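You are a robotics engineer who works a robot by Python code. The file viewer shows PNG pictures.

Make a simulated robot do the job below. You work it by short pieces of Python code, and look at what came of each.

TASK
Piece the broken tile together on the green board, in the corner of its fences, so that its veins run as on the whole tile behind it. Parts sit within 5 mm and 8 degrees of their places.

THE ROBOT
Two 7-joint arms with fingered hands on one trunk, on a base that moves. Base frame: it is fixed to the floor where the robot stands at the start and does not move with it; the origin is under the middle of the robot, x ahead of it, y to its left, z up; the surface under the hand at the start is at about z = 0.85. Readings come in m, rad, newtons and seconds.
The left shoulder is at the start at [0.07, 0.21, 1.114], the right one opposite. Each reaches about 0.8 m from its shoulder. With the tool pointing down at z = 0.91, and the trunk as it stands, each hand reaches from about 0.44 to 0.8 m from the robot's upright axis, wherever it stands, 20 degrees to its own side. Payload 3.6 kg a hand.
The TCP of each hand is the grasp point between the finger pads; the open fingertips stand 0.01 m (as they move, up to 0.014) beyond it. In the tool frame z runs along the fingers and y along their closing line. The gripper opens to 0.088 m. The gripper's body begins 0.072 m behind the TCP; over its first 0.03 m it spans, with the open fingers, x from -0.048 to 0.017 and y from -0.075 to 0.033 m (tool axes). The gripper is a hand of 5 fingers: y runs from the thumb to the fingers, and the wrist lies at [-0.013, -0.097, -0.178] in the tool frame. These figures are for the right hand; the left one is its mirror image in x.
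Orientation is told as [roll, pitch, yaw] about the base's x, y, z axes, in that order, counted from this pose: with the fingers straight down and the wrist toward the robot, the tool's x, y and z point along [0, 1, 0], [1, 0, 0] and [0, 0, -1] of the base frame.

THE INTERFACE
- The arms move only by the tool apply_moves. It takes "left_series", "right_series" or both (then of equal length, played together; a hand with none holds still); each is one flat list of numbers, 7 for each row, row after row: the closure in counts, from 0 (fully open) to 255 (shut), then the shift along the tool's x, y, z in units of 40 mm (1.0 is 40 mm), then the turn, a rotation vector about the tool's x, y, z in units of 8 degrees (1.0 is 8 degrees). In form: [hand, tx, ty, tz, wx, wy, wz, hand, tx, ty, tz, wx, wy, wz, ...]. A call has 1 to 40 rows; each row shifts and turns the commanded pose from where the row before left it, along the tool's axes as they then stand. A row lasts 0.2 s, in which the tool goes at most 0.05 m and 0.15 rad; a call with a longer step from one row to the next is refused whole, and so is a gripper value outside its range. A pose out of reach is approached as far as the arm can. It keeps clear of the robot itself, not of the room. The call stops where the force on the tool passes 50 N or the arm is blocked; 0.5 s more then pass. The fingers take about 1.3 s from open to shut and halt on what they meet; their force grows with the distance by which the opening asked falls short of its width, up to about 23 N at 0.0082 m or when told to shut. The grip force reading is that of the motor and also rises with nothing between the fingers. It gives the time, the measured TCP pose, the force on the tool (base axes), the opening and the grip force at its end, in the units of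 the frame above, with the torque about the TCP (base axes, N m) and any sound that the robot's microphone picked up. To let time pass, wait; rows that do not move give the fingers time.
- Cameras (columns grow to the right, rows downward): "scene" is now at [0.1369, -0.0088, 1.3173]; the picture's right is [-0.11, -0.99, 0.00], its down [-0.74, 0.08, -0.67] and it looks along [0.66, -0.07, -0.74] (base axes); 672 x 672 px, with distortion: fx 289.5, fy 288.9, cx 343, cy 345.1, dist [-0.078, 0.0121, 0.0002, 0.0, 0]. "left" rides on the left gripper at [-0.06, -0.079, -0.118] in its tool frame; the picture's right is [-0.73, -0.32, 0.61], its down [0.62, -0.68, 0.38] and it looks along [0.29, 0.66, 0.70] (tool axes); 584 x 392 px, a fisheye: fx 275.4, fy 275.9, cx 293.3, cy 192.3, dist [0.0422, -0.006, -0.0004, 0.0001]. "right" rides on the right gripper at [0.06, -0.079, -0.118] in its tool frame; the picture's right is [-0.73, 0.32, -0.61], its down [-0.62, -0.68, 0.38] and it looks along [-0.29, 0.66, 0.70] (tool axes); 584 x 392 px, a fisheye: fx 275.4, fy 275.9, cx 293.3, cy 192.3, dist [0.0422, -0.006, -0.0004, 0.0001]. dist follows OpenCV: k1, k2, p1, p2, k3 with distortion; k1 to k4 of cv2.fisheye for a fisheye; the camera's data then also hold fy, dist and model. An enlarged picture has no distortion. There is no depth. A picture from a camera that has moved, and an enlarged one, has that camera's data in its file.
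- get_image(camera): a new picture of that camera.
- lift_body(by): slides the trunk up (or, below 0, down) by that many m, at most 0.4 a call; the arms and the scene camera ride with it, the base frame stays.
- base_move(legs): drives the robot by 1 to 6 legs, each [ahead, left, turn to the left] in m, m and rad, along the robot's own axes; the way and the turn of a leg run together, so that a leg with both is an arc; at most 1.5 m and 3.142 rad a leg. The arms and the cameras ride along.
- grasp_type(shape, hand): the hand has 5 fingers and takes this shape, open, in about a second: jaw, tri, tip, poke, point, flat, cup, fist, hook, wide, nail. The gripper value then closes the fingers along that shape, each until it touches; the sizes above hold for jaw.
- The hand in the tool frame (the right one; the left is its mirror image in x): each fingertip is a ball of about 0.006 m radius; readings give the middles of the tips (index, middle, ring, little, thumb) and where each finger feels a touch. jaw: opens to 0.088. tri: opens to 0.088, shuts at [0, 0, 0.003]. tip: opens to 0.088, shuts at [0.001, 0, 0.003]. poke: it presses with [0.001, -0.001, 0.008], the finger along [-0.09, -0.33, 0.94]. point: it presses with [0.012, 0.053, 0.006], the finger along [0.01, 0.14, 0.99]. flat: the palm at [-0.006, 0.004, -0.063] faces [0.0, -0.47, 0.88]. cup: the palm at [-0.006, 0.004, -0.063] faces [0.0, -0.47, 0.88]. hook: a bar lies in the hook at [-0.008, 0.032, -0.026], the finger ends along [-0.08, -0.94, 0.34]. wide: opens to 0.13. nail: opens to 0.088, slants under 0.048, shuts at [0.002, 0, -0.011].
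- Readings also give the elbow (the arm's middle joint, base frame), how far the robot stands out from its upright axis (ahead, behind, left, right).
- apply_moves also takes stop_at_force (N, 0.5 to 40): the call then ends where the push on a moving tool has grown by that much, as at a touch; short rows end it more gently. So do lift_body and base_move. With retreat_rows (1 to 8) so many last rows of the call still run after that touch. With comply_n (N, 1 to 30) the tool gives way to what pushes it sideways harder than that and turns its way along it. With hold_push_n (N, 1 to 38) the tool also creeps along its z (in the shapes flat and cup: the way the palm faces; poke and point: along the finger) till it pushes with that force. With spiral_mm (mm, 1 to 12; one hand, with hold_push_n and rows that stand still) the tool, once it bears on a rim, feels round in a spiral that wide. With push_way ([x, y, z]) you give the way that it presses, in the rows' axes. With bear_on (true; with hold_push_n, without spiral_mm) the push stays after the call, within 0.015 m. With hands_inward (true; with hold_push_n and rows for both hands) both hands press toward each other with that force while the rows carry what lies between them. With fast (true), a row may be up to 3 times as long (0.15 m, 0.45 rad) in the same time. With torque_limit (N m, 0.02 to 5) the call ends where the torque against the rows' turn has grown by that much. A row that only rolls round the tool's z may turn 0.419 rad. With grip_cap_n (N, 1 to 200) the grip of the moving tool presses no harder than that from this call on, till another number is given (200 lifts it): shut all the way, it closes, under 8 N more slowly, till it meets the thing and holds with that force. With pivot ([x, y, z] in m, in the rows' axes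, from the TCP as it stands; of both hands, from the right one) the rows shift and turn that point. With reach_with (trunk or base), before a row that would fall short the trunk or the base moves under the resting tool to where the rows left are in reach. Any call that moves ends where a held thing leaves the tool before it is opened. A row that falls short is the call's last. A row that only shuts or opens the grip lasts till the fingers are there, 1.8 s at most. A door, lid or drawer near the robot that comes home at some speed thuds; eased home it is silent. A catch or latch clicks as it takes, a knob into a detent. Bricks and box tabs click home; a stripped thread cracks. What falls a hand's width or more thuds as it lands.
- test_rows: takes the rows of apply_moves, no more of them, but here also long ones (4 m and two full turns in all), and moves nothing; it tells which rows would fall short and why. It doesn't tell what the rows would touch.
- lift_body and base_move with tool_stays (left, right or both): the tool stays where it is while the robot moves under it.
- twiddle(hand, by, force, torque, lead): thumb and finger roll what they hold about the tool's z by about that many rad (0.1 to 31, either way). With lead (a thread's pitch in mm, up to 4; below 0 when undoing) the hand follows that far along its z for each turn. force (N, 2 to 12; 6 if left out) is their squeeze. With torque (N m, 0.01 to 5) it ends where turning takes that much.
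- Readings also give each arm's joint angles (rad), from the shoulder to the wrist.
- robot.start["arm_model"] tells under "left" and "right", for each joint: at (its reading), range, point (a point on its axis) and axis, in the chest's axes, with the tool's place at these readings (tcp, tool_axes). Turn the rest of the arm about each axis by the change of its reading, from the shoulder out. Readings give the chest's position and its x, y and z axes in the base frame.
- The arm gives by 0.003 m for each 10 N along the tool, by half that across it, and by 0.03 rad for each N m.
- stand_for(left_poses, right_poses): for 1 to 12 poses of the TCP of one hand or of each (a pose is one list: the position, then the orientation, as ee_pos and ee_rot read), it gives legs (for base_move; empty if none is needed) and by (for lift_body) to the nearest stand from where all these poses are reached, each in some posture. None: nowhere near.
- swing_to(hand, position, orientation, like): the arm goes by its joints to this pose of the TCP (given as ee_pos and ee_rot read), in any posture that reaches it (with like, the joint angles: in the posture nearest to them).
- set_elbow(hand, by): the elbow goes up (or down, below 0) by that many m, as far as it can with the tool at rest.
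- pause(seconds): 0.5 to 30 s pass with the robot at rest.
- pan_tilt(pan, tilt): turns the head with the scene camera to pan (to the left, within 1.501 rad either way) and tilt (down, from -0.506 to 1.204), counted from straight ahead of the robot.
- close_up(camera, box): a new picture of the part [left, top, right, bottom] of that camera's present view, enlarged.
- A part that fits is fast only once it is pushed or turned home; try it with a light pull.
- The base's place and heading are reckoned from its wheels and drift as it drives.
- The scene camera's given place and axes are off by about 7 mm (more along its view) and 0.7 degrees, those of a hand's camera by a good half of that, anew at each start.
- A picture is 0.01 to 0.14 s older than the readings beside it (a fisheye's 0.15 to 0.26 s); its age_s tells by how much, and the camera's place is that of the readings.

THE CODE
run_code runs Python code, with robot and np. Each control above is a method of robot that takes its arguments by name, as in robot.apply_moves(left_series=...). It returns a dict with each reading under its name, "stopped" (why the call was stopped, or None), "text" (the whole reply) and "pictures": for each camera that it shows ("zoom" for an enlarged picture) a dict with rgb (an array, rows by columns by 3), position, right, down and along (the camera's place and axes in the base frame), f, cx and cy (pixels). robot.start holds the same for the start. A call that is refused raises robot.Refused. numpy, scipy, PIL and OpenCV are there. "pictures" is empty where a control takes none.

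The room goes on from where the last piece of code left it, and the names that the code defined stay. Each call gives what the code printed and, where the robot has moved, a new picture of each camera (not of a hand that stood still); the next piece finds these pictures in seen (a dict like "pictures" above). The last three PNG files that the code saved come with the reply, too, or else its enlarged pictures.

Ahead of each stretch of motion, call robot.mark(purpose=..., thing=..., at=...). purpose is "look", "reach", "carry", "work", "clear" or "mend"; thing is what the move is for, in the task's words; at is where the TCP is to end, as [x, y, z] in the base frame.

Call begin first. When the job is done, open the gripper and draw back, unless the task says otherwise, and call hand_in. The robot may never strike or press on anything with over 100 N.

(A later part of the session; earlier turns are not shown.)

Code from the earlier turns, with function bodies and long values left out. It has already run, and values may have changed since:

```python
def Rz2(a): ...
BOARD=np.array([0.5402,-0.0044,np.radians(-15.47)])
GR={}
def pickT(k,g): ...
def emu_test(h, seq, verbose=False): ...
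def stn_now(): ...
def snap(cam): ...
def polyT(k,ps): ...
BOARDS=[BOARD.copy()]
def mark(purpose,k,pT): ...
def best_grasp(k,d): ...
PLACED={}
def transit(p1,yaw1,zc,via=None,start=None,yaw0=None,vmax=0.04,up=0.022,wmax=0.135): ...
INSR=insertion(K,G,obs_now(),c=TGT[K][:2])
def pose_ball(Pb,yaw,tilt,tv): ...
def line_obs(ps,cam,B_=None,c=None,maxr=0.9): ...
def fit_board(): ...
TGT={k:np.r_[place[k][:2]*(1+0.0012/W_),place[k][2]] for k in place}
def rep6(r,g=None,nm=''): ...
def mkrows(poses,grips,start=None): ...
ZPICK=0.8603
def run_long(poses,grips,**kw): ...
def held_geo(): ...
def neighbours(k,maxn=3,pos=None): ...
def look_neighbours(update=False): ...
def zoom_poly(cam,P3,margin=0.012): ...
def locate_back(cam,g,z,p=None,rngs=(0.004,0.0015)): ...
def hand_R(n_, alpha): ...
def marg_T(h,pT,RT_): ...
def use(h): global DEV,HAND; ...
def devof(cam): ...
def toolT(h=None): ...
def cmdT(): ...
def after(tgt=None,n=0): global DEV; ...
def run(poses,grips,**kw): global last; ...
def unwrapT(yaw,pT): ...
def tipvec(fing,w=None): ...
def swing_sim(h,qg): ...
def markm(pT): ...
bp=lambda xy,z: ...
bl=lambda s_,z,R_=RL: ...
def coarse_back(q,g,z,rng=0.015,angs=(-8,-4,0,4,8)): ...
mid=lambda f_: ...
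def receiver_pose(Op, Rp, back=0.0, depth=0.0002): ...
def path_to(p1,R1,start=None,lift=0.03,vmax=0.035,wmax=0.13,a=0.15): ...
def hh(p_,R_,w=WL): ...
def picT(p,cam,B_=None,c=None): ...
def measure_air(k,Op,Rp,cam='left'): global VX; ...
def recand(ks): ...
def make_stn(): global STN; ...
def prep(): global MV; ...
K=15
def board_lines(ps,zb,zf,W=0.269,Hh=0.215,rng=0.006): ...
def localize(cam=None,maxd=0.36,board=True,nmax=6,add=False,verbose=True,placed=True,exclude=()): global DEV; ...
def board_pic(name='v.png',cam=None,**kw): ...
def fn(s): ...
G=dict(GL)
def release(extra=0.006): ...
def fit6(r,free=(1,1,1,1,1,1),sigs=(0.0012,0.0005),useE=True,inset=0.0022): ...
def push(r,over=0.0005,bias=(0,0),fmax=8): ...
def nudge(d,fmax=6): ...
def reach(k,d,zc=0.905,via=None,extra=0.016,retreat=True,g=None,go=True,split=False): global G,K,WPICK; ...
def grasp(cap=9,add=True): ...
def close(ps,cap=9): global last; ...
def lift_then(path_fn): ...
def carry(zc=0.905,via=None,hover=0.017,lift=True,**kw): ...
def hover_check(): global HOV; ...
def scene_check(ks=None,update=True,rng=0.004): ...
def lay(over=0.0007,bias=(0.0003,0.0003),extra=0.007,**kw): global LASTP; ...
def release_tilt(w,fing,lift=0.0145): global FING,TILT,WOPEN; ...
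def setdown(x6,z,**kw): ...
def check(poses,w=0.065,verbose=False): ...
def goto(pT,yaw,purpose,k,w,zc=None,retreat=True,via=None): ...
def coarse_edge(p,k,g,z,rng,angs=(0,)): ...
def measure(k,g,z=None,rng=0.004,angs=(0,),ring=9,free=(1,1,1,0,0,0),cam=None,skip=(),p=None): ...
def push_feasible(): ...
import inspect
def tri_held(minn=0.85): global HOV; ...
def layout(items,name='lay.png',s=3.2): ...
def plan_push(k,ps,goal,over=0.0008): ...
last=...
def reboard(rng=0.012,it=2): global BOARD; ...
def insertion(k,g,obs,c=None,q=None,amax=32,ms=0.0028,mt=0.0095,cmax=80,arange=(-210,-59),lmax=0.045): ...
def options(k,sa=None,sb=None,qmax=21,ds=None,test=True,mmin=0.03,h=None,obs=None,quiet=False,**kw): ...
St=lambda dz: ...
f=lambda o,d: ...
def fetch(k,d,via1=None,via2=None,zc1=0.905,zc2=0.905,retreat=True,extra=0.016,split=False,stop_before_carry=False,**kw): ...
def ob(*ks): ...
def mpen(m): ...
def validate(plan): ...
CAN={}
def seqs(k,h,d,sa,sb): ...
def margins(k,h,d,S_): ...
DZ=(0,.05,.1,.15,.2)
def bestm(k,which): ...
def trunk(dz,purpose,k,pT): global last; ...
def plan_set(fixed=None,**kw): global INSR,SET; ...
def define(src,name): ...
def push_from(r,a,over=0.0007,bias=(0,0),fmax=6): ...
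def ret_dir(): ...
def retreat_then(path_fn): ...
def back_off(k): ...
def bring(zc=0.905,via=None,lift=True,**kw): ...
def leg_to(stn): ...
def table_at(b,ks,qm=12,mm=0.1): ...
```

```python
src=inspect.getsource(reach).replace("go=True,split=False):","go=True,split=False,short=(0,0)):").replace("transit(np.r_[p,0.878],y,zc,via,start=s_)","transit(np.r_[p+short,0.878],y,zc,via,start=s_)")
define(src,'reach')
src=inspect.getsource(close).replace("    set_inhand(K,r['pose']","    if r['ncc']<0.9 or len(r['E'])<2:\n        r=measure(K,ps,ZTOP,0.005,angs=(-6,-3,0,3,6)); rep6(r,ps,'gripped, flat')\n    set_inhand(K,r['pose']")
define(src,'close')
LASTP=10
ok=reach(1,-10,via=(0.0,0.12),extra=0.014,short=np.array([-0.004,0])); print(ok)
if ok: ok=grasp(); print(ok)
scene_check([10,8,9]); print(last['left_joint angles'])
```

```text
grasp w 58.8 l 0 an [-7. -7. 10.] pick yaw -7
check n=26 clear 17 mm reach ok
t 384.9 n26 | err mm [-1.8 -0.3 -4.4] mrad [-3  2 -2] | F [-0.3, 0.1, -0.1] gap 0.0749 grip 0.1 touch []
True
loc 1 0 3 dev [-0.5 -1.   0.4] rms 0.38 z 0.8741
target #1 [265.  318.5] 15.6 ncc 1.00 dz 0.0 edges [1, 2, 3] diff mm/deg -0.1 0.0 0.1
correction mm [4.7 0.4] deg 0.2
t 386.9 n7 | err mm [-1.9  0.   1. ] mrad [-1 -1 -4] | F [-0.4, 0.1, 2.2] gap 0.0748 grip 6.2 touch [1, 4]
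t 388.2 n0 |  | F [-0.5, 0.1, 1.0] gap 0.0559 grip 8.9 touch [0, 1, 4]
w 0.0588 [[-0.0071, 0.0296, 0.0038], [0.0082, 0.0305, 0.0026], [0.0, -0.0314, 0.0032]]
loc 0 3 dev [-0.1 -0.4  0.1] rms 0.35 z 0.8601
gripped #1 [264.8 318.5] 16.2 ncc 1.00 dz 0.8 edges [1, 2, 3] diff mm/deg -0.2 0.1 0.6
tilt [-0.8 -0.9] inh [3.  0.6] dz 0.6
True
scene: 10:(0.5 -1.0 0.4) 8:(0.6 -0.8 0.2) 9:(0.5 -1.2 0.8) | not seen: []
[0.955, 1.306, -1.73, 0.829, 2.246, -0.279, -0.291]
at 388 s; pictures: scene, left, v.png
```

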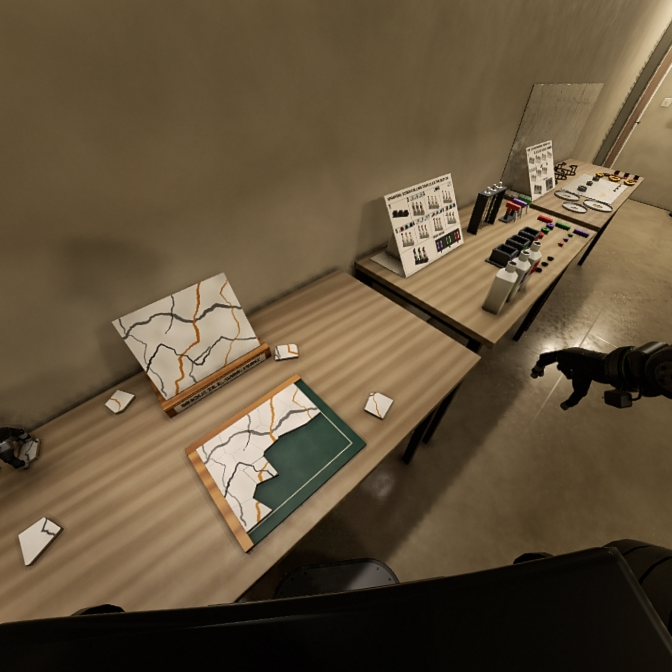

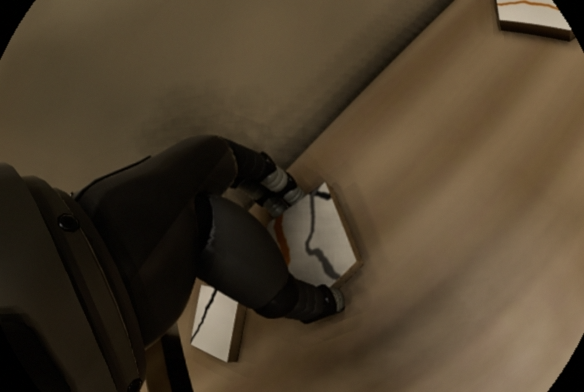

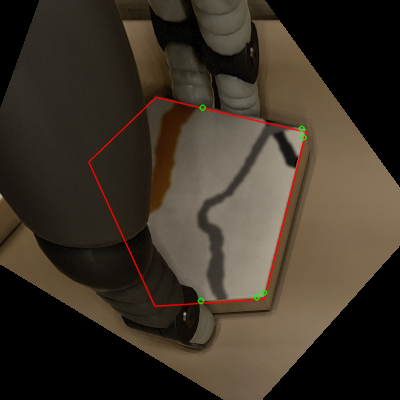

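```python
S=stn_now(); SB=np.array([-.58,-.04,np.radians(-2),S[3]]); WP=np.array([-0.07,0.03,0.915]); yw=np.radians(-10)
okE=emu_test('left',[(S+(SB-S)*f_,WP,yw,0) for f_ in (0,.25,.5,.75,1)]); print(okE)
path=lift_then(lambda s_:transit(WP,yw,0.915,(0.06,0.19),start=s_,vmax=0.035))
if okE[0] and check(path,G['w'],verbose=True):
    mark('carry',1,np.r_[TGT[1][:2]+[-.025,-.02],0.868]); run_long(path,255)
    if last['stopped'] is None and sum(x is not None for x in last.get('left_touch',[]))>=2:
        leg=leg_to(SB); print(leg); last=robot.base_move(legs=[leg],tool_stays='left'); after(); print(stn_now(),last['left_joint angles'])
        BOARDS.append(BOARD.copy())
board_pic(cam='scene')
```

```text
(True, '')
check n=19 clear 19 mm reach ok
t 392.6 n19 | err mm [ 1.4 -1.8  0.1] mrad [ 1 -3  6] | F [0.3, 0.3, -0.9] gap 0.0551 grip 9.1 touch [0, 1, 4]
[-0.05621674776693728, -0.08089279005587277, 0.6041400887571402]
t 398.2 n0 |  | F [0.3, 0.4, -0.9] gap 0.0549 grip 8.7 touch [0, 1, 4]
[-0.57785393 -0.04116484 -0.03404667  0.1543    ] [1.681, 0.473, -2.307, 1.902, 0.586, -0.902, 1.859]
at 398 s; pictures: scene, right, left, v.png
```

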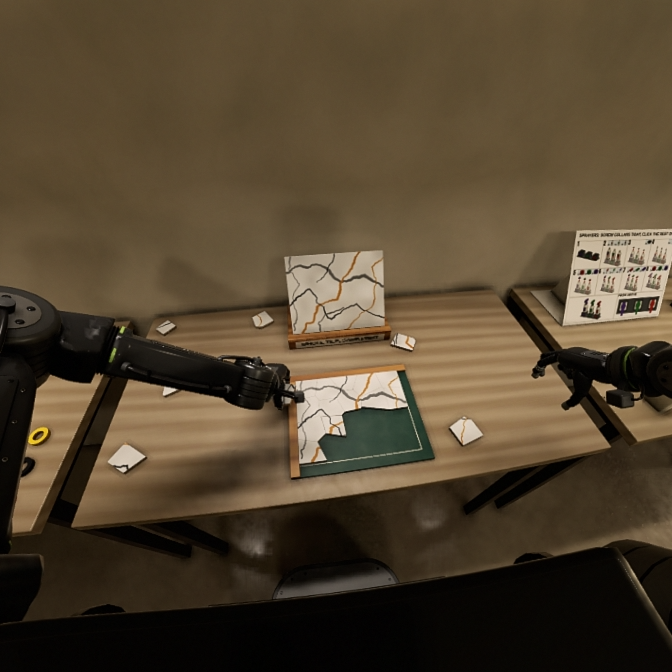

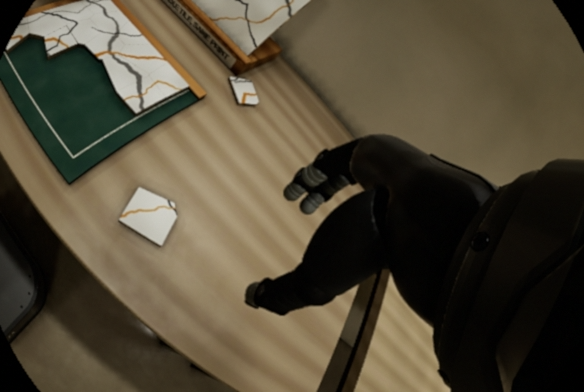

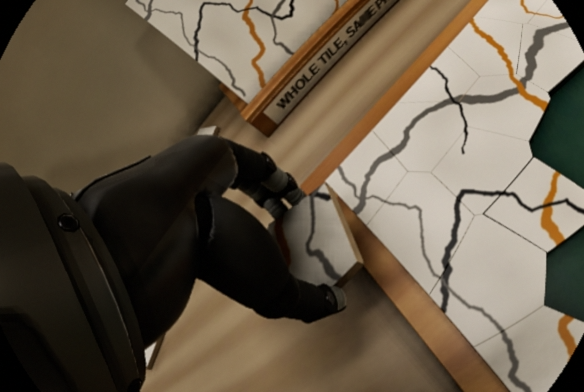

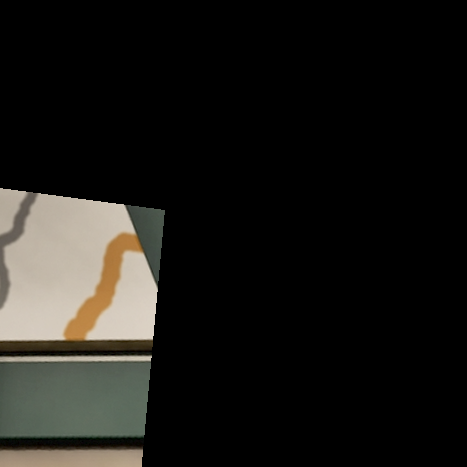

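```python
reboard(); print(stn_now()); snap('left'); DEV=np.zeros(6); localize(); scene_check()
plan_set(); print(INSR); layout([(1,-10,INSR)])
print(np.round(polyT(1,TGT[1])*1000,1))
```

```text
scene 0:(-3.4 3.9 0.3) 3:(-1.6 4.0 0.3) 12:(-3.2 1.8 0.3) 16:(0.3 3.2 0.3)
n 4 shift mm [-1.3  2.6] deg 0.29 rms mm 0.08
scene 0:(0.1 0.2 -0.0) 3:(0.1 0.0 0.0) 12:(-0.1 -0.1 0.0) 16:(-0.2 -0.0 0.0)
scene: 5:(0.3 -0.3 0.0) 15:(0.6 -0.0 0.1) 6:(0.3 -0.4 -0.0) 17:(0.3 0.1 -0.0) 18:(0.3 -0.1 0.1) 14:(-0.3 -0.6 -0.3) 13:(0.5 -0.3 -0.0) 2:(0.3 -0.9 0.1) 4:(0.5 -0.8 0.0) 9:(0.7 -1.1 0.7) 8:(0.6 -0.8 0.1) 10:(0.6 -1.0 0.3) | not seen: [11]
n 16 shift mm [0.1 0.1] deg -0.01 rms mm 0.18
[-0.57692531 -0.04108327 -0.03891875  0.1543    ]
loc p17 p18 p5 p14 dev [0.  1.2 0.8] rms 0.39 z 0.9150
scene: 5:(0.1 -0.5 0.0) 15:(0.5 -0.2 0.1) 6:(0.1 -0.6 -0.0) 17:(0.2 -0.1 -0.0) 18:(-0.0 -0.3 0.1) 14:(-0.4 -0.7 -0.3) 13:(0.4 -0.4 -0.0) 2:(0.2 -1.1 0.1) 4:(0.3 -1.0 0.0) 9:(0.5 -1.2 0.7) 8:(0.4 -0.9 0.1) 10:(0.4 -1.1 0.3) | not seen: [11]
set-down 35 mm towards -138 deg, 30 off normal, thumb pushes
{'cost': np.float64(57.23960090730232), 'd': array([-0.73727734, -0.67559021]), 'l': np.float64(0.03499999999999998), 'an': np.float64(29.857007083175542), 'fing': np.False_, 'edge': np.int64(2), 'shift': np.float64(0.03747564192943452), 'nn': array([-0.30308505, -0.95296351]), 'P': array([-0.2062683 , -0.09481376])}
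[[-170.7  -42. ]
 [-215.1  -59. ]
 [-215.2  -92. ]
 [-165.9 -107.6]
 [-152.6  -63.4]]
at 398 s; pictures: lay.png
```

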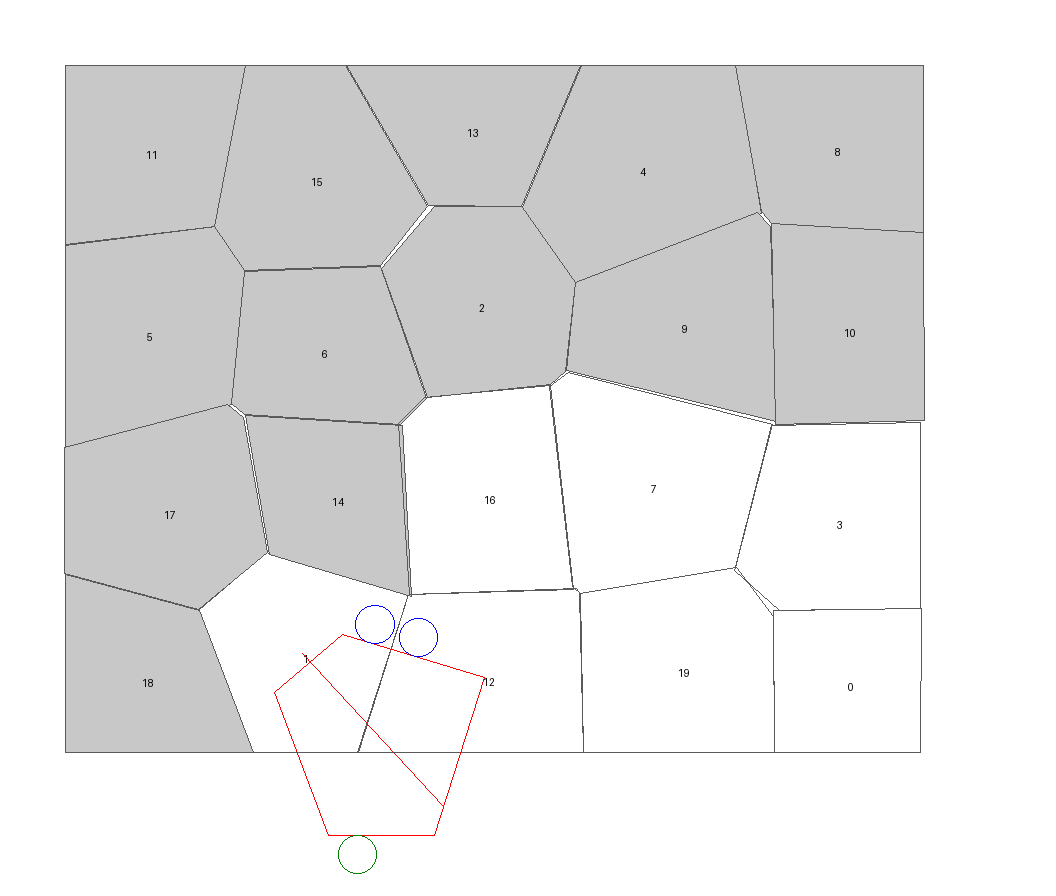

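```python
define(inspect.getsource(plan_push).replace("m_=min(0.008 if FING else 0.003,Le/2)","m_=min(0.008 if FING else 0.0055,Le/2)"),'plan_push')
KW1=dict(fixed=((-0.0235,-0.0128),180,False)); plan_set(**KW1)
print(bring(0.905,None,lift=False,**KW1))
```

```text
clear: shard 3.2 tips 9.1
set-down 27 mm towards -151 deg, 29 off normal, thumb pushes
clear: shard 3.2 tips 9.1
set-down 27 mm towards -151 deg, 29 off normal, thumb pushes
t 401.3 n9 | err mm [-0.3  0.8 -0.6] mrad [-1  0  2] | F [-0.1, -0.3, -0.4] gap 0.0549 grip 8.8 touch [0, 1, 4]
loc p18 wr wb dev [-0.9 -1.   0.1] rms 0.12 z 0.8853
held #1 [-206.5  -85.7] 11.8 ncc 0.95 dz -1.1 edges [1, 2, 3] diff mm/deg 0.3 1.0 -0.9
tilt [-0.9 -1.5]
no view from scene 0.32
clear: shard 3.2 tips 9.0
set-down 27 mm towards -151 deg, 29 off normal, thumb pushes
push yaw -10 (from -10)
check n=5 clear 238 mm reach ok
True
at 401 s; pictures: scene, left, v.png
```

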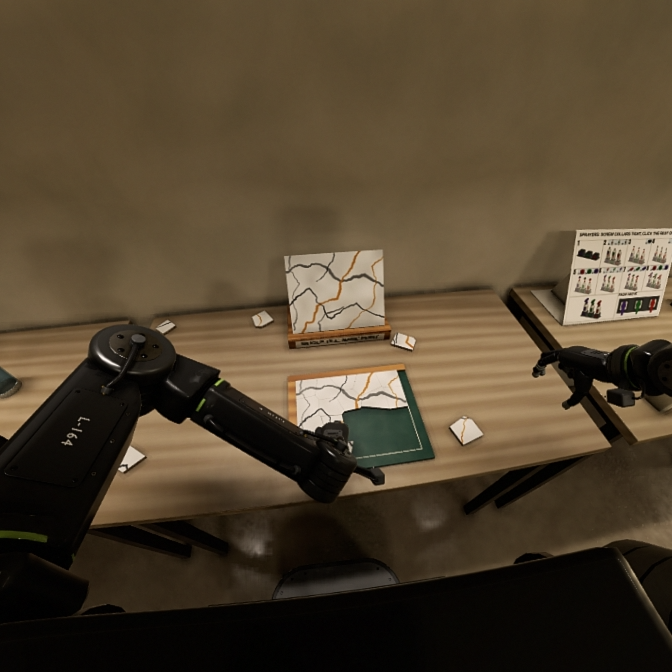

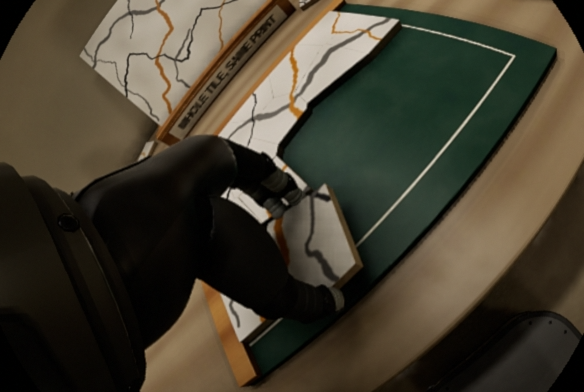

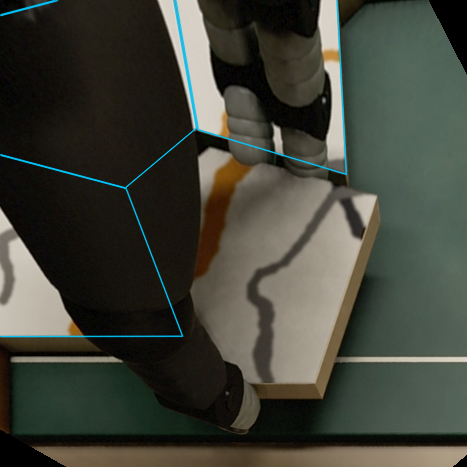

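```python
KW1=dict(fixed=((-0.0245,-0.0132),180,False))
print(lay(over=0.0008,bias=(0.0,0.0004),**KW1))
```

```text
clear: shard 3.2 tips 9.9
set-down 28 mm towards -152 deg, 28 off normal, thumb pushes
correction [-2.2 -2.1] z 0.8684
t 403.8 n9 STOP stopped in row 9 (left hand): the force on the tool changed by as much| err mm [-1.3  0.2  2.2] mrad [ 1 -1 -6] | F [0.3, -0.5, -0.7] gap 0.0545 grip 9.2 touch [0, 1, 4]
loc p18 p14 wr wb dev [-0.5 -0.7  1.3] rms 0.16 z 0.8679
t 406.1 n5 | err mm [ 0.5 -0.3 -1.4] mrad [-1  4  5] | F [0.7, -1.9, -0.3] gap 0.0672 grip 0.1 touch []
loc p18 wr wb dev [-0.4  0.9 -0.4] rms 0.36 z 0.8750
released #1 [-209.3  -88.2] 12.5 ncc 1.00 dz 0.0 edges [1, 2, 3, 4] diff mm/deg -0.6 -0.4 -0.0
dz -0.1  ball z 6.2  other tip clear 14.1
push 28.8 mm, -29 deg off normal, corner 0.1 mm, gap 3.3, side shift 20.8, yaw change 0.0
t 409.4 n14 | err mm [-0.7 -2.1  2. ] mrad [ 1 -4 -3] | F [-0.2, 0.7, 0.8] gap 0.0678 grip 0.1 touch [4]
loc p18 wr wb dev [-0.6  0.6  0.4] rms 0.22 z 0.8791
pushed #1 [-185.8  -78.9] 12.3 ncc 0.98 dz 0.0 edges [1, 2] diff mm/deg -1.6 -4.3 -0.2
tip gap [-0.] ball z [10.4]
neighbours vs record: 14:(0.0 -0.0 -0.2) 18:(0.2 -0.1 -0.1)
True
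at 409 s; pictures: scene, left, v.png
```

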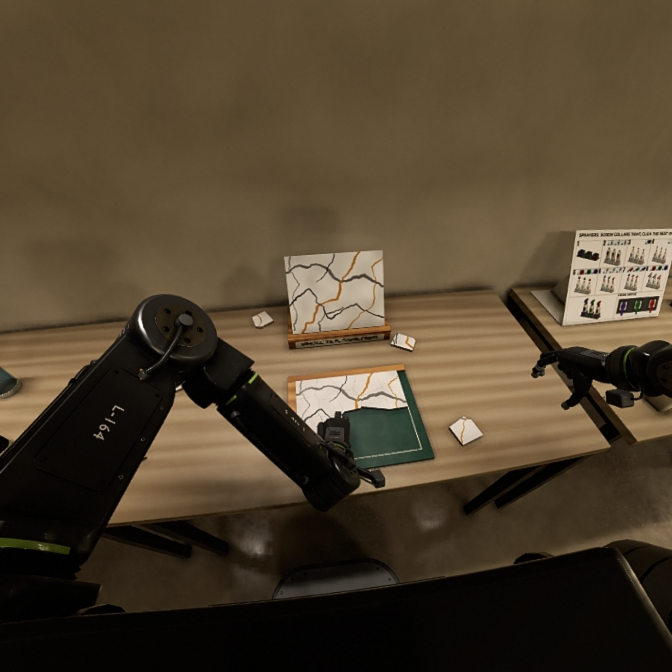

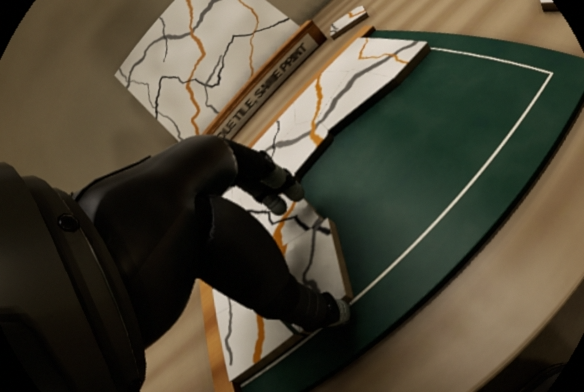

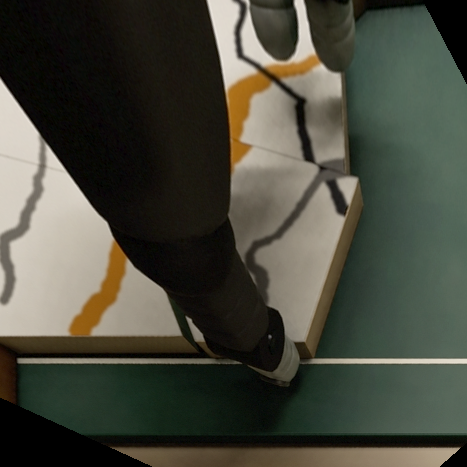

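```python
r=push_from(dict(pose=PLACED[1].copy()),-108,over=0.0012,bias=(0.0,0.0)); print(r is not None)
```

```text
push 4.6 mm, 2 deg off normal, corner 23.2 mm, gap -12.3, side shift 31.3, yaw change 0.0
t 412.5 n12 | err mm [-1.4 -1.4 -1.1] mrad [ 1 -4  1] | F [-0.3, -0.2, 0.3] gap 0.0677 grip 0.1 touch [4]
loc p1 p14 p18 p17 wr wb dev [-0.3 -1.   1.1] rms 2.31 z 0.8760
pushed #1 [-184.5  -75.4] 12.1 ncc 1.00 dz 0.0 edges [1, 2] diff mm/deg -0.4 -0.8 -0.4
tip gap [-0.6] ball z [7.2]
neighbours vs record: 14:(0.3 -0.4 -0.2) 18:(-0.1 -0.2 0.1) 17:(-0.1 -0.1 0.1)
True
at 412 s; pictures: scene, left, v.png
```

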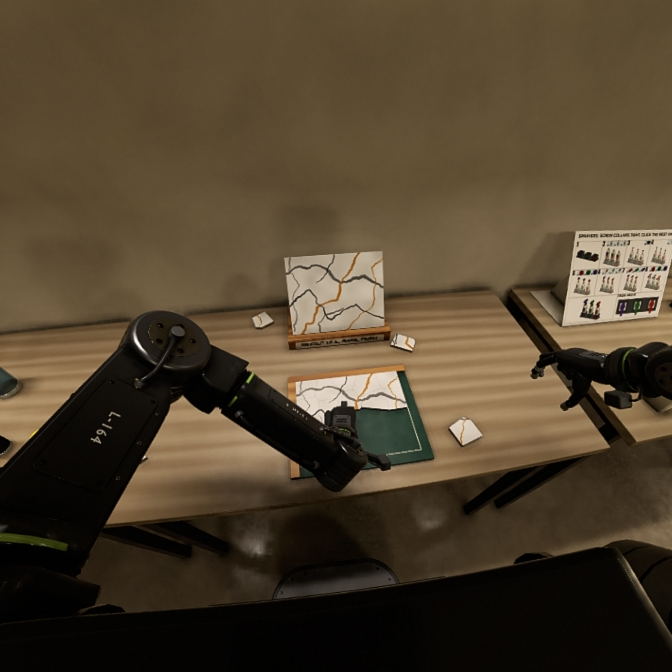

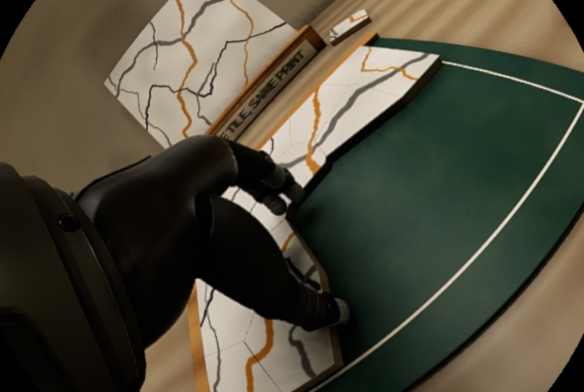

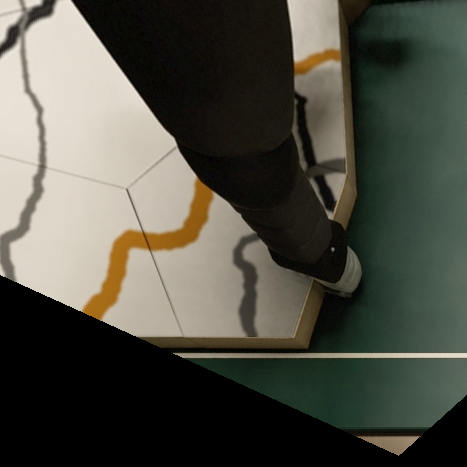

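```python
define(inspect.getsource(push).replace("localize(); EXTRA","localize(exclude=(K,)); EXTRA"),'push')
localize(exclude=(1,)); r=measure(1,TGT[1],ring=0); rep6(r,TGT[1],'1'); PLACED[1]=r['pose'].copy()
options(12,qmax=10,obs=ob(16)); LASTP=1
ok=reach(12,-173); print(ok,last['left_joint angles']); LEFT=(K,G,WPICK)
if ok:
    scene_check([1,14,17,18]); use('right'); snap('right'); DEV=np.zeros(6); localize(); options(16,qmax=7)
    print(fetch(16,95,retreat=False,zc1=0.95,via2=(-0.02,-0.29)))
```

```text
loc p18 p17 p9 wr wb dev [-0.6 -0.9  1.2] rms 0.19 z 0.8761
1 #1 [-184.3  -75.1] 12.0 ncc 1.00 dz 0.0 edges [1, 2] diff mm/deg -0.1 -0.6 -0.5
#12 l place -180 pick -33 q1 w50 m 0.64 0.13 clr 413 122 | ins l18 dir-180 an0 F sh3 yaw-179 | True 
#12 l place -175 pick -28 q4 w50 m 0.64 0.18 clr 414 122 | ins l18 dir-172 an7 F sh3 yaw-179 | True 
#12 l place -170 pick -23 q9 w50 m 0.64 0.22 clr 416 121 | ins l18 dir-170 an9 F sh3 yaw-179 | True 
#12 l place 175 pick -38 q6 w50 m 0.65 0.09 clr 412 123 | ins l18 dir175 an5 F sh3 yaw180 | True 
grasp w 50.4 l 0 an [-7. -7. -5.] pick yaw -27
t 417.9 n21 | err mm [1.2 0.6 0.5] mrad [-5  2 -4] | F [0.4, 0.6, 0.4] gap 0.0686 grip 0.1 touch []
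True [1.559, 1.538, -2.271, 1.71, 1.977, -0.271, -0.684]
scene: 1:(-0.2 -0.7 -0.5) 14:(0.1 -1.0 -0.4) 17:(0.2 -0.2 -0.1) 18:(0.1 -0.3 0.0) | not seen: []
no landmarks
#16 r place 90 pick -36 q6 w49 m 0.16 0.71 clr 39 245 | ins l19 dir-97 an13 T sh3 yaw90 | True 
#16 r place 95 pick -31 q1 w49 m 0.19 0.69 clr 41 243 | ins l19 dir-97 an13 T sh6 yaw95 | True 
#16 r place 100 pick -26 q6 w49 m 0.20 0.65 clr 39 240 | ins l19 dir-97 an13 T sh8 yaw100 | True 
grasp w 49.6 l 0 an [-1. -1.  1.] pick yaw -31
t 422.0 n15 | err mm [ 2.2 -0.3  1. ] mrad [ 1 -3  1] | F [-0.1, 0.2, -0.6] gap 0.0661 grip 0.0 touch []
loc 16 dev [-3.1 -0.2 -1.6] rms 0.23 z 0.8783
target #16 [ 107.4 -322.3] 15.3 ncc 1.00 dz 0.0 edges [0, 3, 4] diff mm/deg -0.1 -0.1 -0.2
correction mm [-2.2 -3.2] deg -0.3
t 423.7 n7 | err mm [-0.6 -3.9  2.5] mrad [-1  7 -2] | F [0.7, -0.3, -0.2] gap 0.0661 grip 0.1 touch []
t 425.9 n0 |  | F [-0.7, 0.0, 4.8] gap 0.0435 grip 9.0 touch [0, 1, 4]
w 0.0496 [[0.0071, 0.0229, 0.003], [-0.0077, 0.0226, 0.0031], [0.0002, -0.027, 0.0027]]
no landmarks
gripped #16 [ 105.3 -324.2] 15.3 ncc 1.00 dz -0.1 edges [0, 3, 4] diff mm/deg -2.1 -1.9 -0.0
tilt [-0.3 -0. ] inh [-2.  1.] dz 0.5
scene: 1:(-0.1 -0.5 -0.5) 14:(0.1 -0.9 -0.4) 6:(0.2 -0.6 0.0) 2:(0.2 -1.1 0.1) | not seen: []
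set-down 23 mm towards -98 deg, 14 off normal, thumb pushes
t 430.8 n22 | err mm [2.4 0.3 1.9] mrad [ 1 -6  2] | F [0.5, -0.7, -1.1] gap 0.0430 grip 8.5 touch [0, 1, 4]
loc p9 p1 wr wb dev [ 1.4  1.7 -0.4] rms 0.44 z 0.8870
held #16 [-132.1 -154.9] 140.8 ncc 0.97 dz -1.9 edges [0, 3, 4] diff mm/deg -0.2 0.9 -0.2
tilt [-1.2 -0.7]
no view from scene 0.74
set-down 22 mm towards -98 deg, 14 off normal, thumb pushes
push yaw 95 (from 95)
check n=5 clear 212 mm reach ok
True
at 431 s; pictures: scene, right, left, v.png
```

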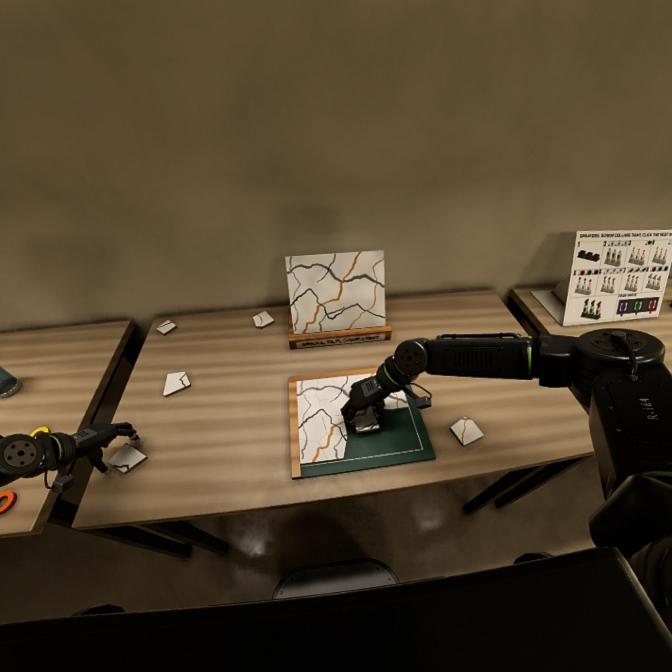

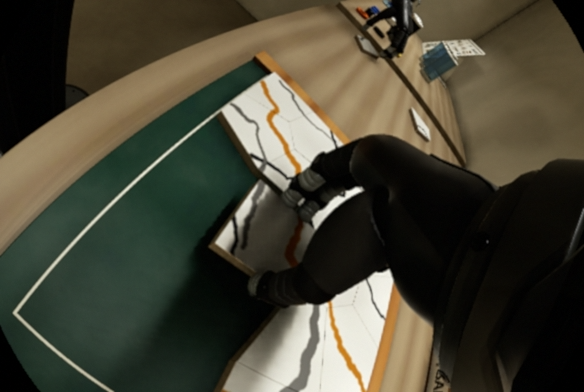

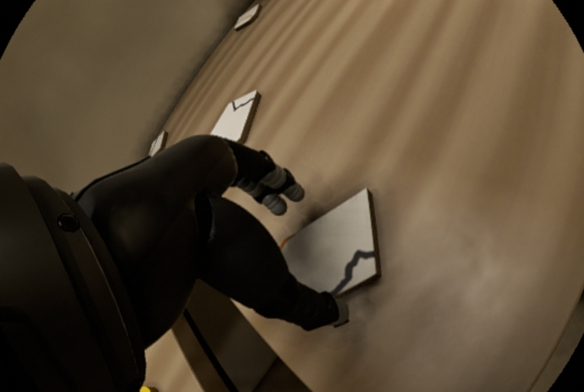

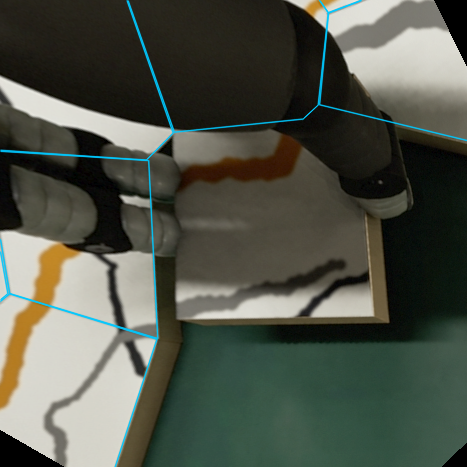

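```python
print(lay(over=0.0012,bias=(0.0008,0.0),ms=0.004))
```

```text
set-down 22 mm towards -100 deg, 16 off normal, thumb pushes
correction [-6.2  2. ] z 0.8691
t 433.2 n9 STOP stopped in row 9 (right hand): the force on the tool changed by as muc| err mm [-3.2  0.4  1.5] mrad [ 0  4 17] | F [-0.2, 0.6, -0.5] gap 0.0438 grip 8.7 touch [0, 1, 4]
loc p9 p2 p1 p4 wr wb dev [ 0.8 -0.8  1.5] rms 0.27 z 0.8675
t 435.6 n5 | err mm [ 0.4 -2.3  1.6] mrad [ 3 -2 -6] | F [0.1, 0.8, 0.7] gap 0.0582 grip 0.1 touch []
loc p9 p2 p4 p1 wr wb dev [-1.2 -0.7  2.7] rms 0.51 z 0.8761
released #16 [-141.4 -151.8] 143.3 ncc 0.97 dz 0.0 edges [0, 3, 4] diff mm/deg -3.1 1.1 1.6
dz -0.9  ball z 7.3  other tip clear 16.5
push 22.0 mm, 28 deg off normal, corner 19.4 mm, gap 4.3, side shift -14.0, yaw change 0.0
t 439.1 n11 | err mm [-0.5 -0.3  0. ] mrad [ 1  0 -1] | F [-2.0, -1.9, 0.8] gap 0.0581 grip 0.0 touch [4]
loc p1 wb dev [ 0.9 -0.1  0.4] rms 0.17 z 0.8775
pushed #16 [-135.6 -132. ] 141.6 ncc 0.99 dz 0.0 edges [0, 4] diff mm/deg -1.1 -0.7 -0.1
tip gap [-0.6] ball z [10.4]
neighbours vs record: 1:(0.1 -0.1 0.2)
True
at 439 s; pictures: scene, right, v.png
```

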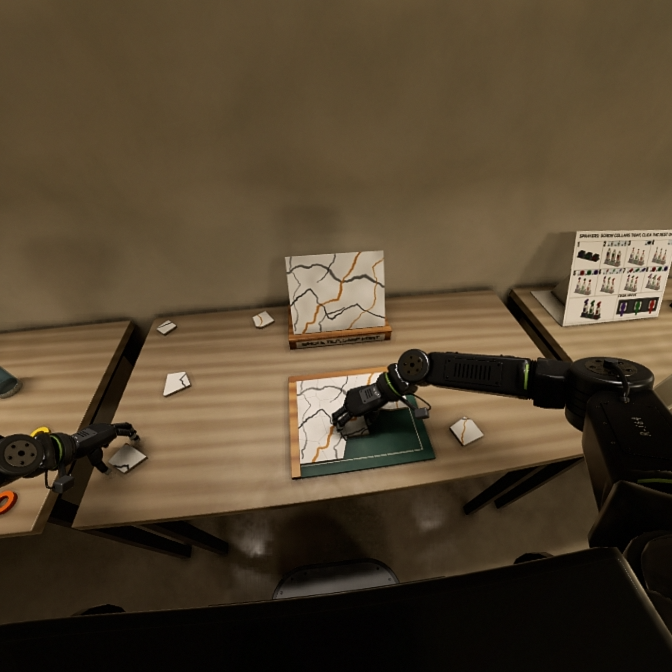

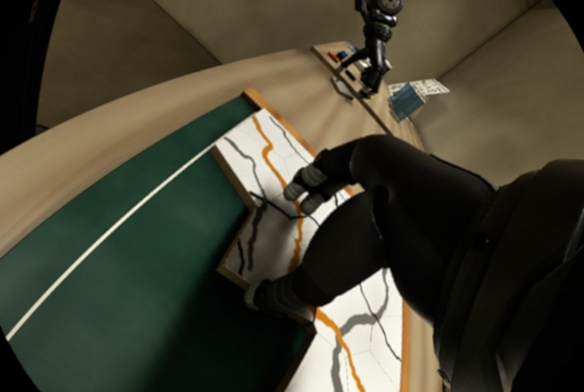

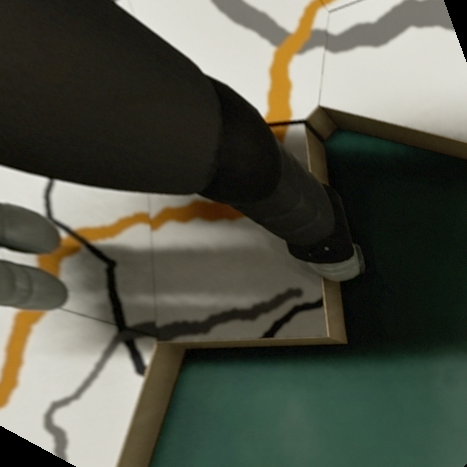

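```python
options(19,qmax=7,obs=ob(12,7)); LASTP=16
ok=reach(19,90); print(ok); RIGHT=(K,G,WPICK)
if ok:
    scene_check([16,14,2,6,1]); use('left'); K,G,WPICK=LEFT; snap('left'); DEV=np.zeros(6)
    mark('reach',12,np.r_[pickT(12,G)[0],ZPICK]); ok=grasp(); print(ok)
    if ok: print(bring(0.905)); print(last['left_joint angles'])
```

```text
#19 r place 5 pick 20 q4 w54 m 0.43 0.21 clr 255 584 | ins l18 dir-167 an12 T sh4 yaw5 | True 
#19 r place 85 pick 100 q6 w60 m 0.39 0.55 clr 273 594 | ins l18 dir-97 an7 T sh3 yaw85 | True 
#19 r place 90 pick 105 q1 w60 m 0.35 0.58 clr 274 597 | ins l18 dir-90 an0 T sh3 yaw90 | True 
#19 r place 95 pick 110 q4 w60 m 0.32 0.61 clr 275 600 | ins l18 dir-90 an0 T sh4 yaw95 | True 
grasp w 60.2 l 0 an [1. 1. 0.] pick yaw 105
t 442.5 n15 | err mm [-2.7 -3.  -0.7] mrad [1 4 1] | F [0.8, -0.1, 0.5] gap 0.0753 grip 0.0 touch []
True
scene: 16:(-1.2 -0.5 -0.1) 14:(0.3 -0.3 0.1) 2:(0.1 -1.1 0.1) 6:(0.1 -0.6 -0.0) 1:(-0.2 -0.4 -0.2) | not seen: []
no landmarks
target #12 [-155.3  386.5] 15.4 ncc 1.00 dz 0.0 edges [1, 2, 3] diff mm/deg 0.1 -1.2 0.0
correction mm [-2.6 -0.9] deg 0.3
t 445.1 n7 STOP stopped in row 7 (left hand): the force on the tool changed by as much| err mm [0.3 1.6 0.5] mrad [-1 -4  3] | F [-0.2, -0.1, 2.1] gap 0.0658 grip 0.1 touch [1]
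t 446.6 n0 |  | F [-1.4, 0.0, 3.9] gap 0.0458 grip 9.1 touch [0, 1, 4]
w 0.0504 [[-0.0067, 0.0225, 0.0033], [0.0078, 0.024, 0.0043], [-0.0017, -0.0311, 0.0048]]
loc 7 dev [-0.4  0.2 -0.1] rms 0.17 z 0.8599
gripped #12 [-157.6  389.2] 15.6 ncc 0.96 dz -0.5 edges [1, 2, 3] diff mm/deg -2.3 2.7 0.2
tilt [-2.9 -0.8] inh [-1.3 -0.3] dz 1.7
True
set-down 18 mm towards -172 deg, 7 off normal, fingers pushes
t 452.9 n25 | err mm [0.7 0.6 0.4] mrad [-3  6 -1] | F [0.6, -0.5, -0.6] gap 0.0439 grip 8.8 touch [0, 1, 4]
loc p14 p17 p1 p16 wr wb dev [-0.2  1.2  0.4] rms 0.11 z 0.8852
held #12 [-207.9 -133.4] -129.3 ncc 0.96 dz 0.6 edges [1, 2, 3] diff mm/deg -0.2 0.1 1.4
tilt [0.2 1. ]
triangulated [-207.9 -133.5] dz 1.2 res 0.7 vs hover [-0. -0.] th [ 1.  -0.8]
set-down 19 mm towards -170 deg, 10 off normal, fingers pushes
push yaw -180 (from -175)
check n=5 clear 226 mm reach ok
True
[1.306, -0.023, -1.894, 1.197, 2.091, -1.335, -1.904]
at 453 s; pictures: scene, right, left, v.png
```

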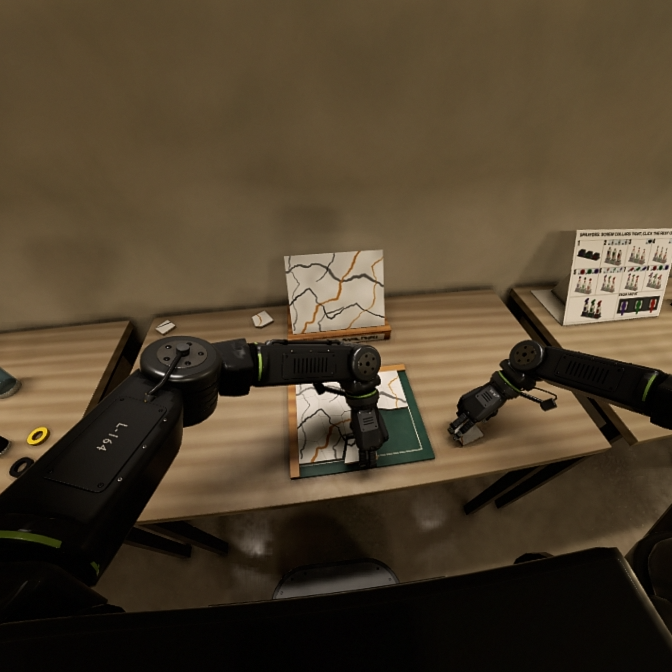

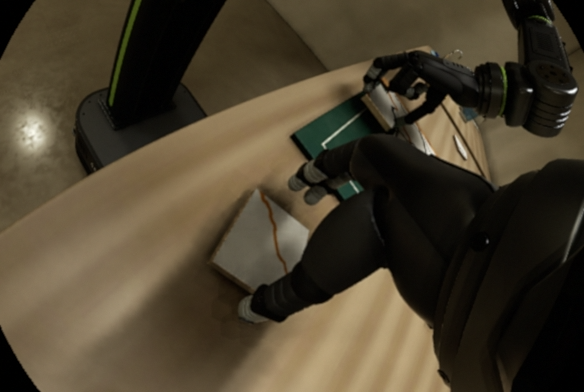

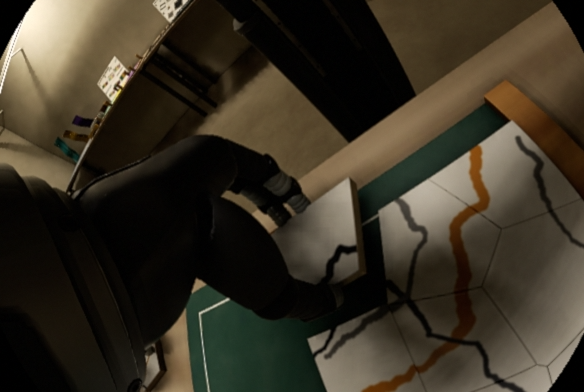

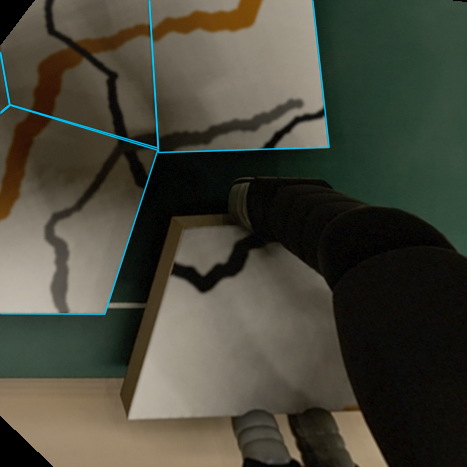

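```python
print(lay(over=0.0012,bias=(0.0003,-0.0002)))
```

```text
set-down 19 mm towards -170 deg, 10 off normal, fingers pushes
correction [-2.  -0.6] z 0.8679
t 455.2 n9 STOP stopped in row 9 (left hand): the force on the tool changed by as much| err mm [-0.1 -0.6  2.4] mrad [4 0 1] | F [0.3, 0.4, 0.2] gap 0.0438 grip 9.1 touch [0, 1, 4]
loc p14 p17 p1 p18 wr wb dev [ 0.8  0.3 -0.6] rms 0.12 z 0.8683
t 457.5 n5 | err mm [-1.3 -0.7  0.2] mrad [-1  2 -1] | F [0.1, -0.8, 0.0] gap 0.0599 grip 0.1 touch []
loc p1 p14 p17 p18 wr wb dev [ 1.1 -0.4 -0.1] rms 0.41 z 0.8766
released #12 [-209.3 -134.3] 228.6 ncc 0.91 dz 0.0 edges [1, 2, 3] diff mm/deg 0.6 -0.2 -0.7
dz 1.0  ball z 8.1  other tip clear 17.9
push 18.7 mm, -11 deg off normal, corner 27.1 mm, gap 5.8, side shift 1.0, yaw change -6.2
t 459.6 n8 | err mm [-0.8 -0.2  0.6] mrad [ 5 -1 -4] | F [-0.4, 0.2, -0.7] gap 0.0602 grip 0.1 touch [0, 1]
loc p14 p6 p17 p1 wr wb dev [-0.1 -0.2 -0.1] rms 0.11 z 0.8776
pushed #12 [-191.7 -131.7] 228.6 ncc 0.87 dz 0.0 edges [2, 3] diff mm/deg -0.5 -0.9 -0.7
tip gap [-0.2  0.1] ball z [9.2 8.9]
neighbours vs record: 14:(0.0 0.0 -0.0) 1:(0.1 -0.0 0.0) 16:(0.7 -0.1 -0.4)
True
at 460 s; pictures: scene, left, v.png
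```

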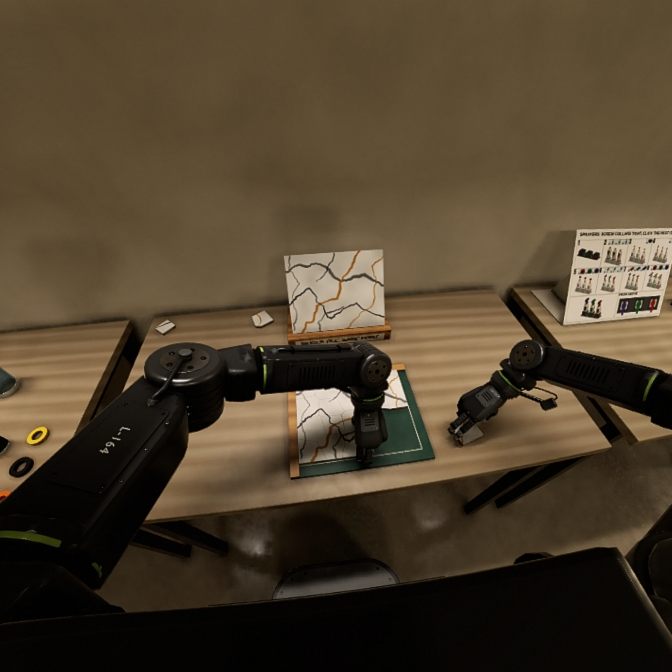

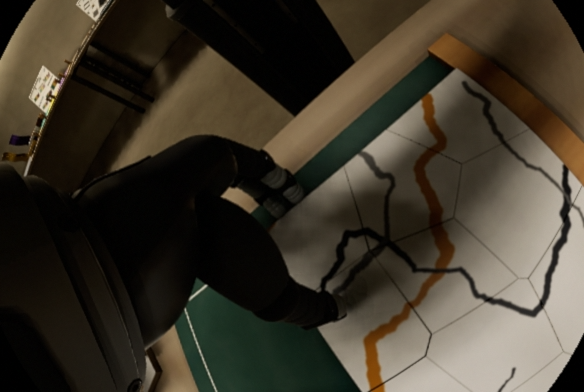

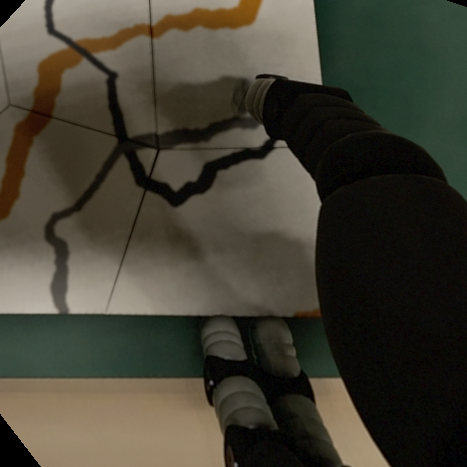

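```python
look_neighbours(update=True)
o=options(7,qmax=18); print({d:(int(g['q']),int(g['w']*1000)) for d,g in GR[7].items()})
for d in (-100,-97,-95,-93,-91): g=best_grasp(7,d); print(d,round(g['q'],1),round(g['w']*1000,1),np.round(g['an']),g['l'])
layout([(7,-95,[x for x in o if x[0]==-95][0][3])])
```

```text
neighbours vs record: 14:(0.0 0.0 -0.0) 1:(0.1 0.0 0.0) 16:(0.7 -0.1 -0.4)
#7 l place -100 pick 8 q16 w61 m 0.53 0.51 clr 230 157 | ins l21 dir-112 an8 F sh8 yaw-104 | True 
#7 l place -95 pick 13 q11 w61 m 0.53 0.53 clr 229 156 | ins l21 dir-112 an8 F sh11 yaw-104 | True 
#7 l place -90 pick 18 q14 w61 m 0.53 0.55 clr 229 156 | ins l21 dir-112 an8 F sh15 yaw-104 | True 
{-180: (14, 59), -175: (19, 59), -105: (21, 62), -100: (16, 61), -95: (11, 61), -90: (14, 61), -85: (19, 62), -35: (20, 70), -30: (18, 68), -25: (20, 67), -10: (19, 59), -5: (14, 59), 0: (14, 59), 5: (19, 59), 75: (21, 62), 80: (16, 61), 85: (11, 61), 90: (14, 61), 95: (19, 62), 170: (19, 59), 175: (14, 59)}
-100 16.3 61.7 [-4. -4. 16.] 0.0
-97 13.3 61.4 [-7. -7. 13.] 0.0
-95 11.3 61.4 [-9. -9. 11.] 0.0
-93 11.5 61.4 [-11. -11.   9.] 0.0
-91 13.5 61.5 [-13. -13.   7.] 0.0
at 460 s; pictures: scene, lay.png
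```

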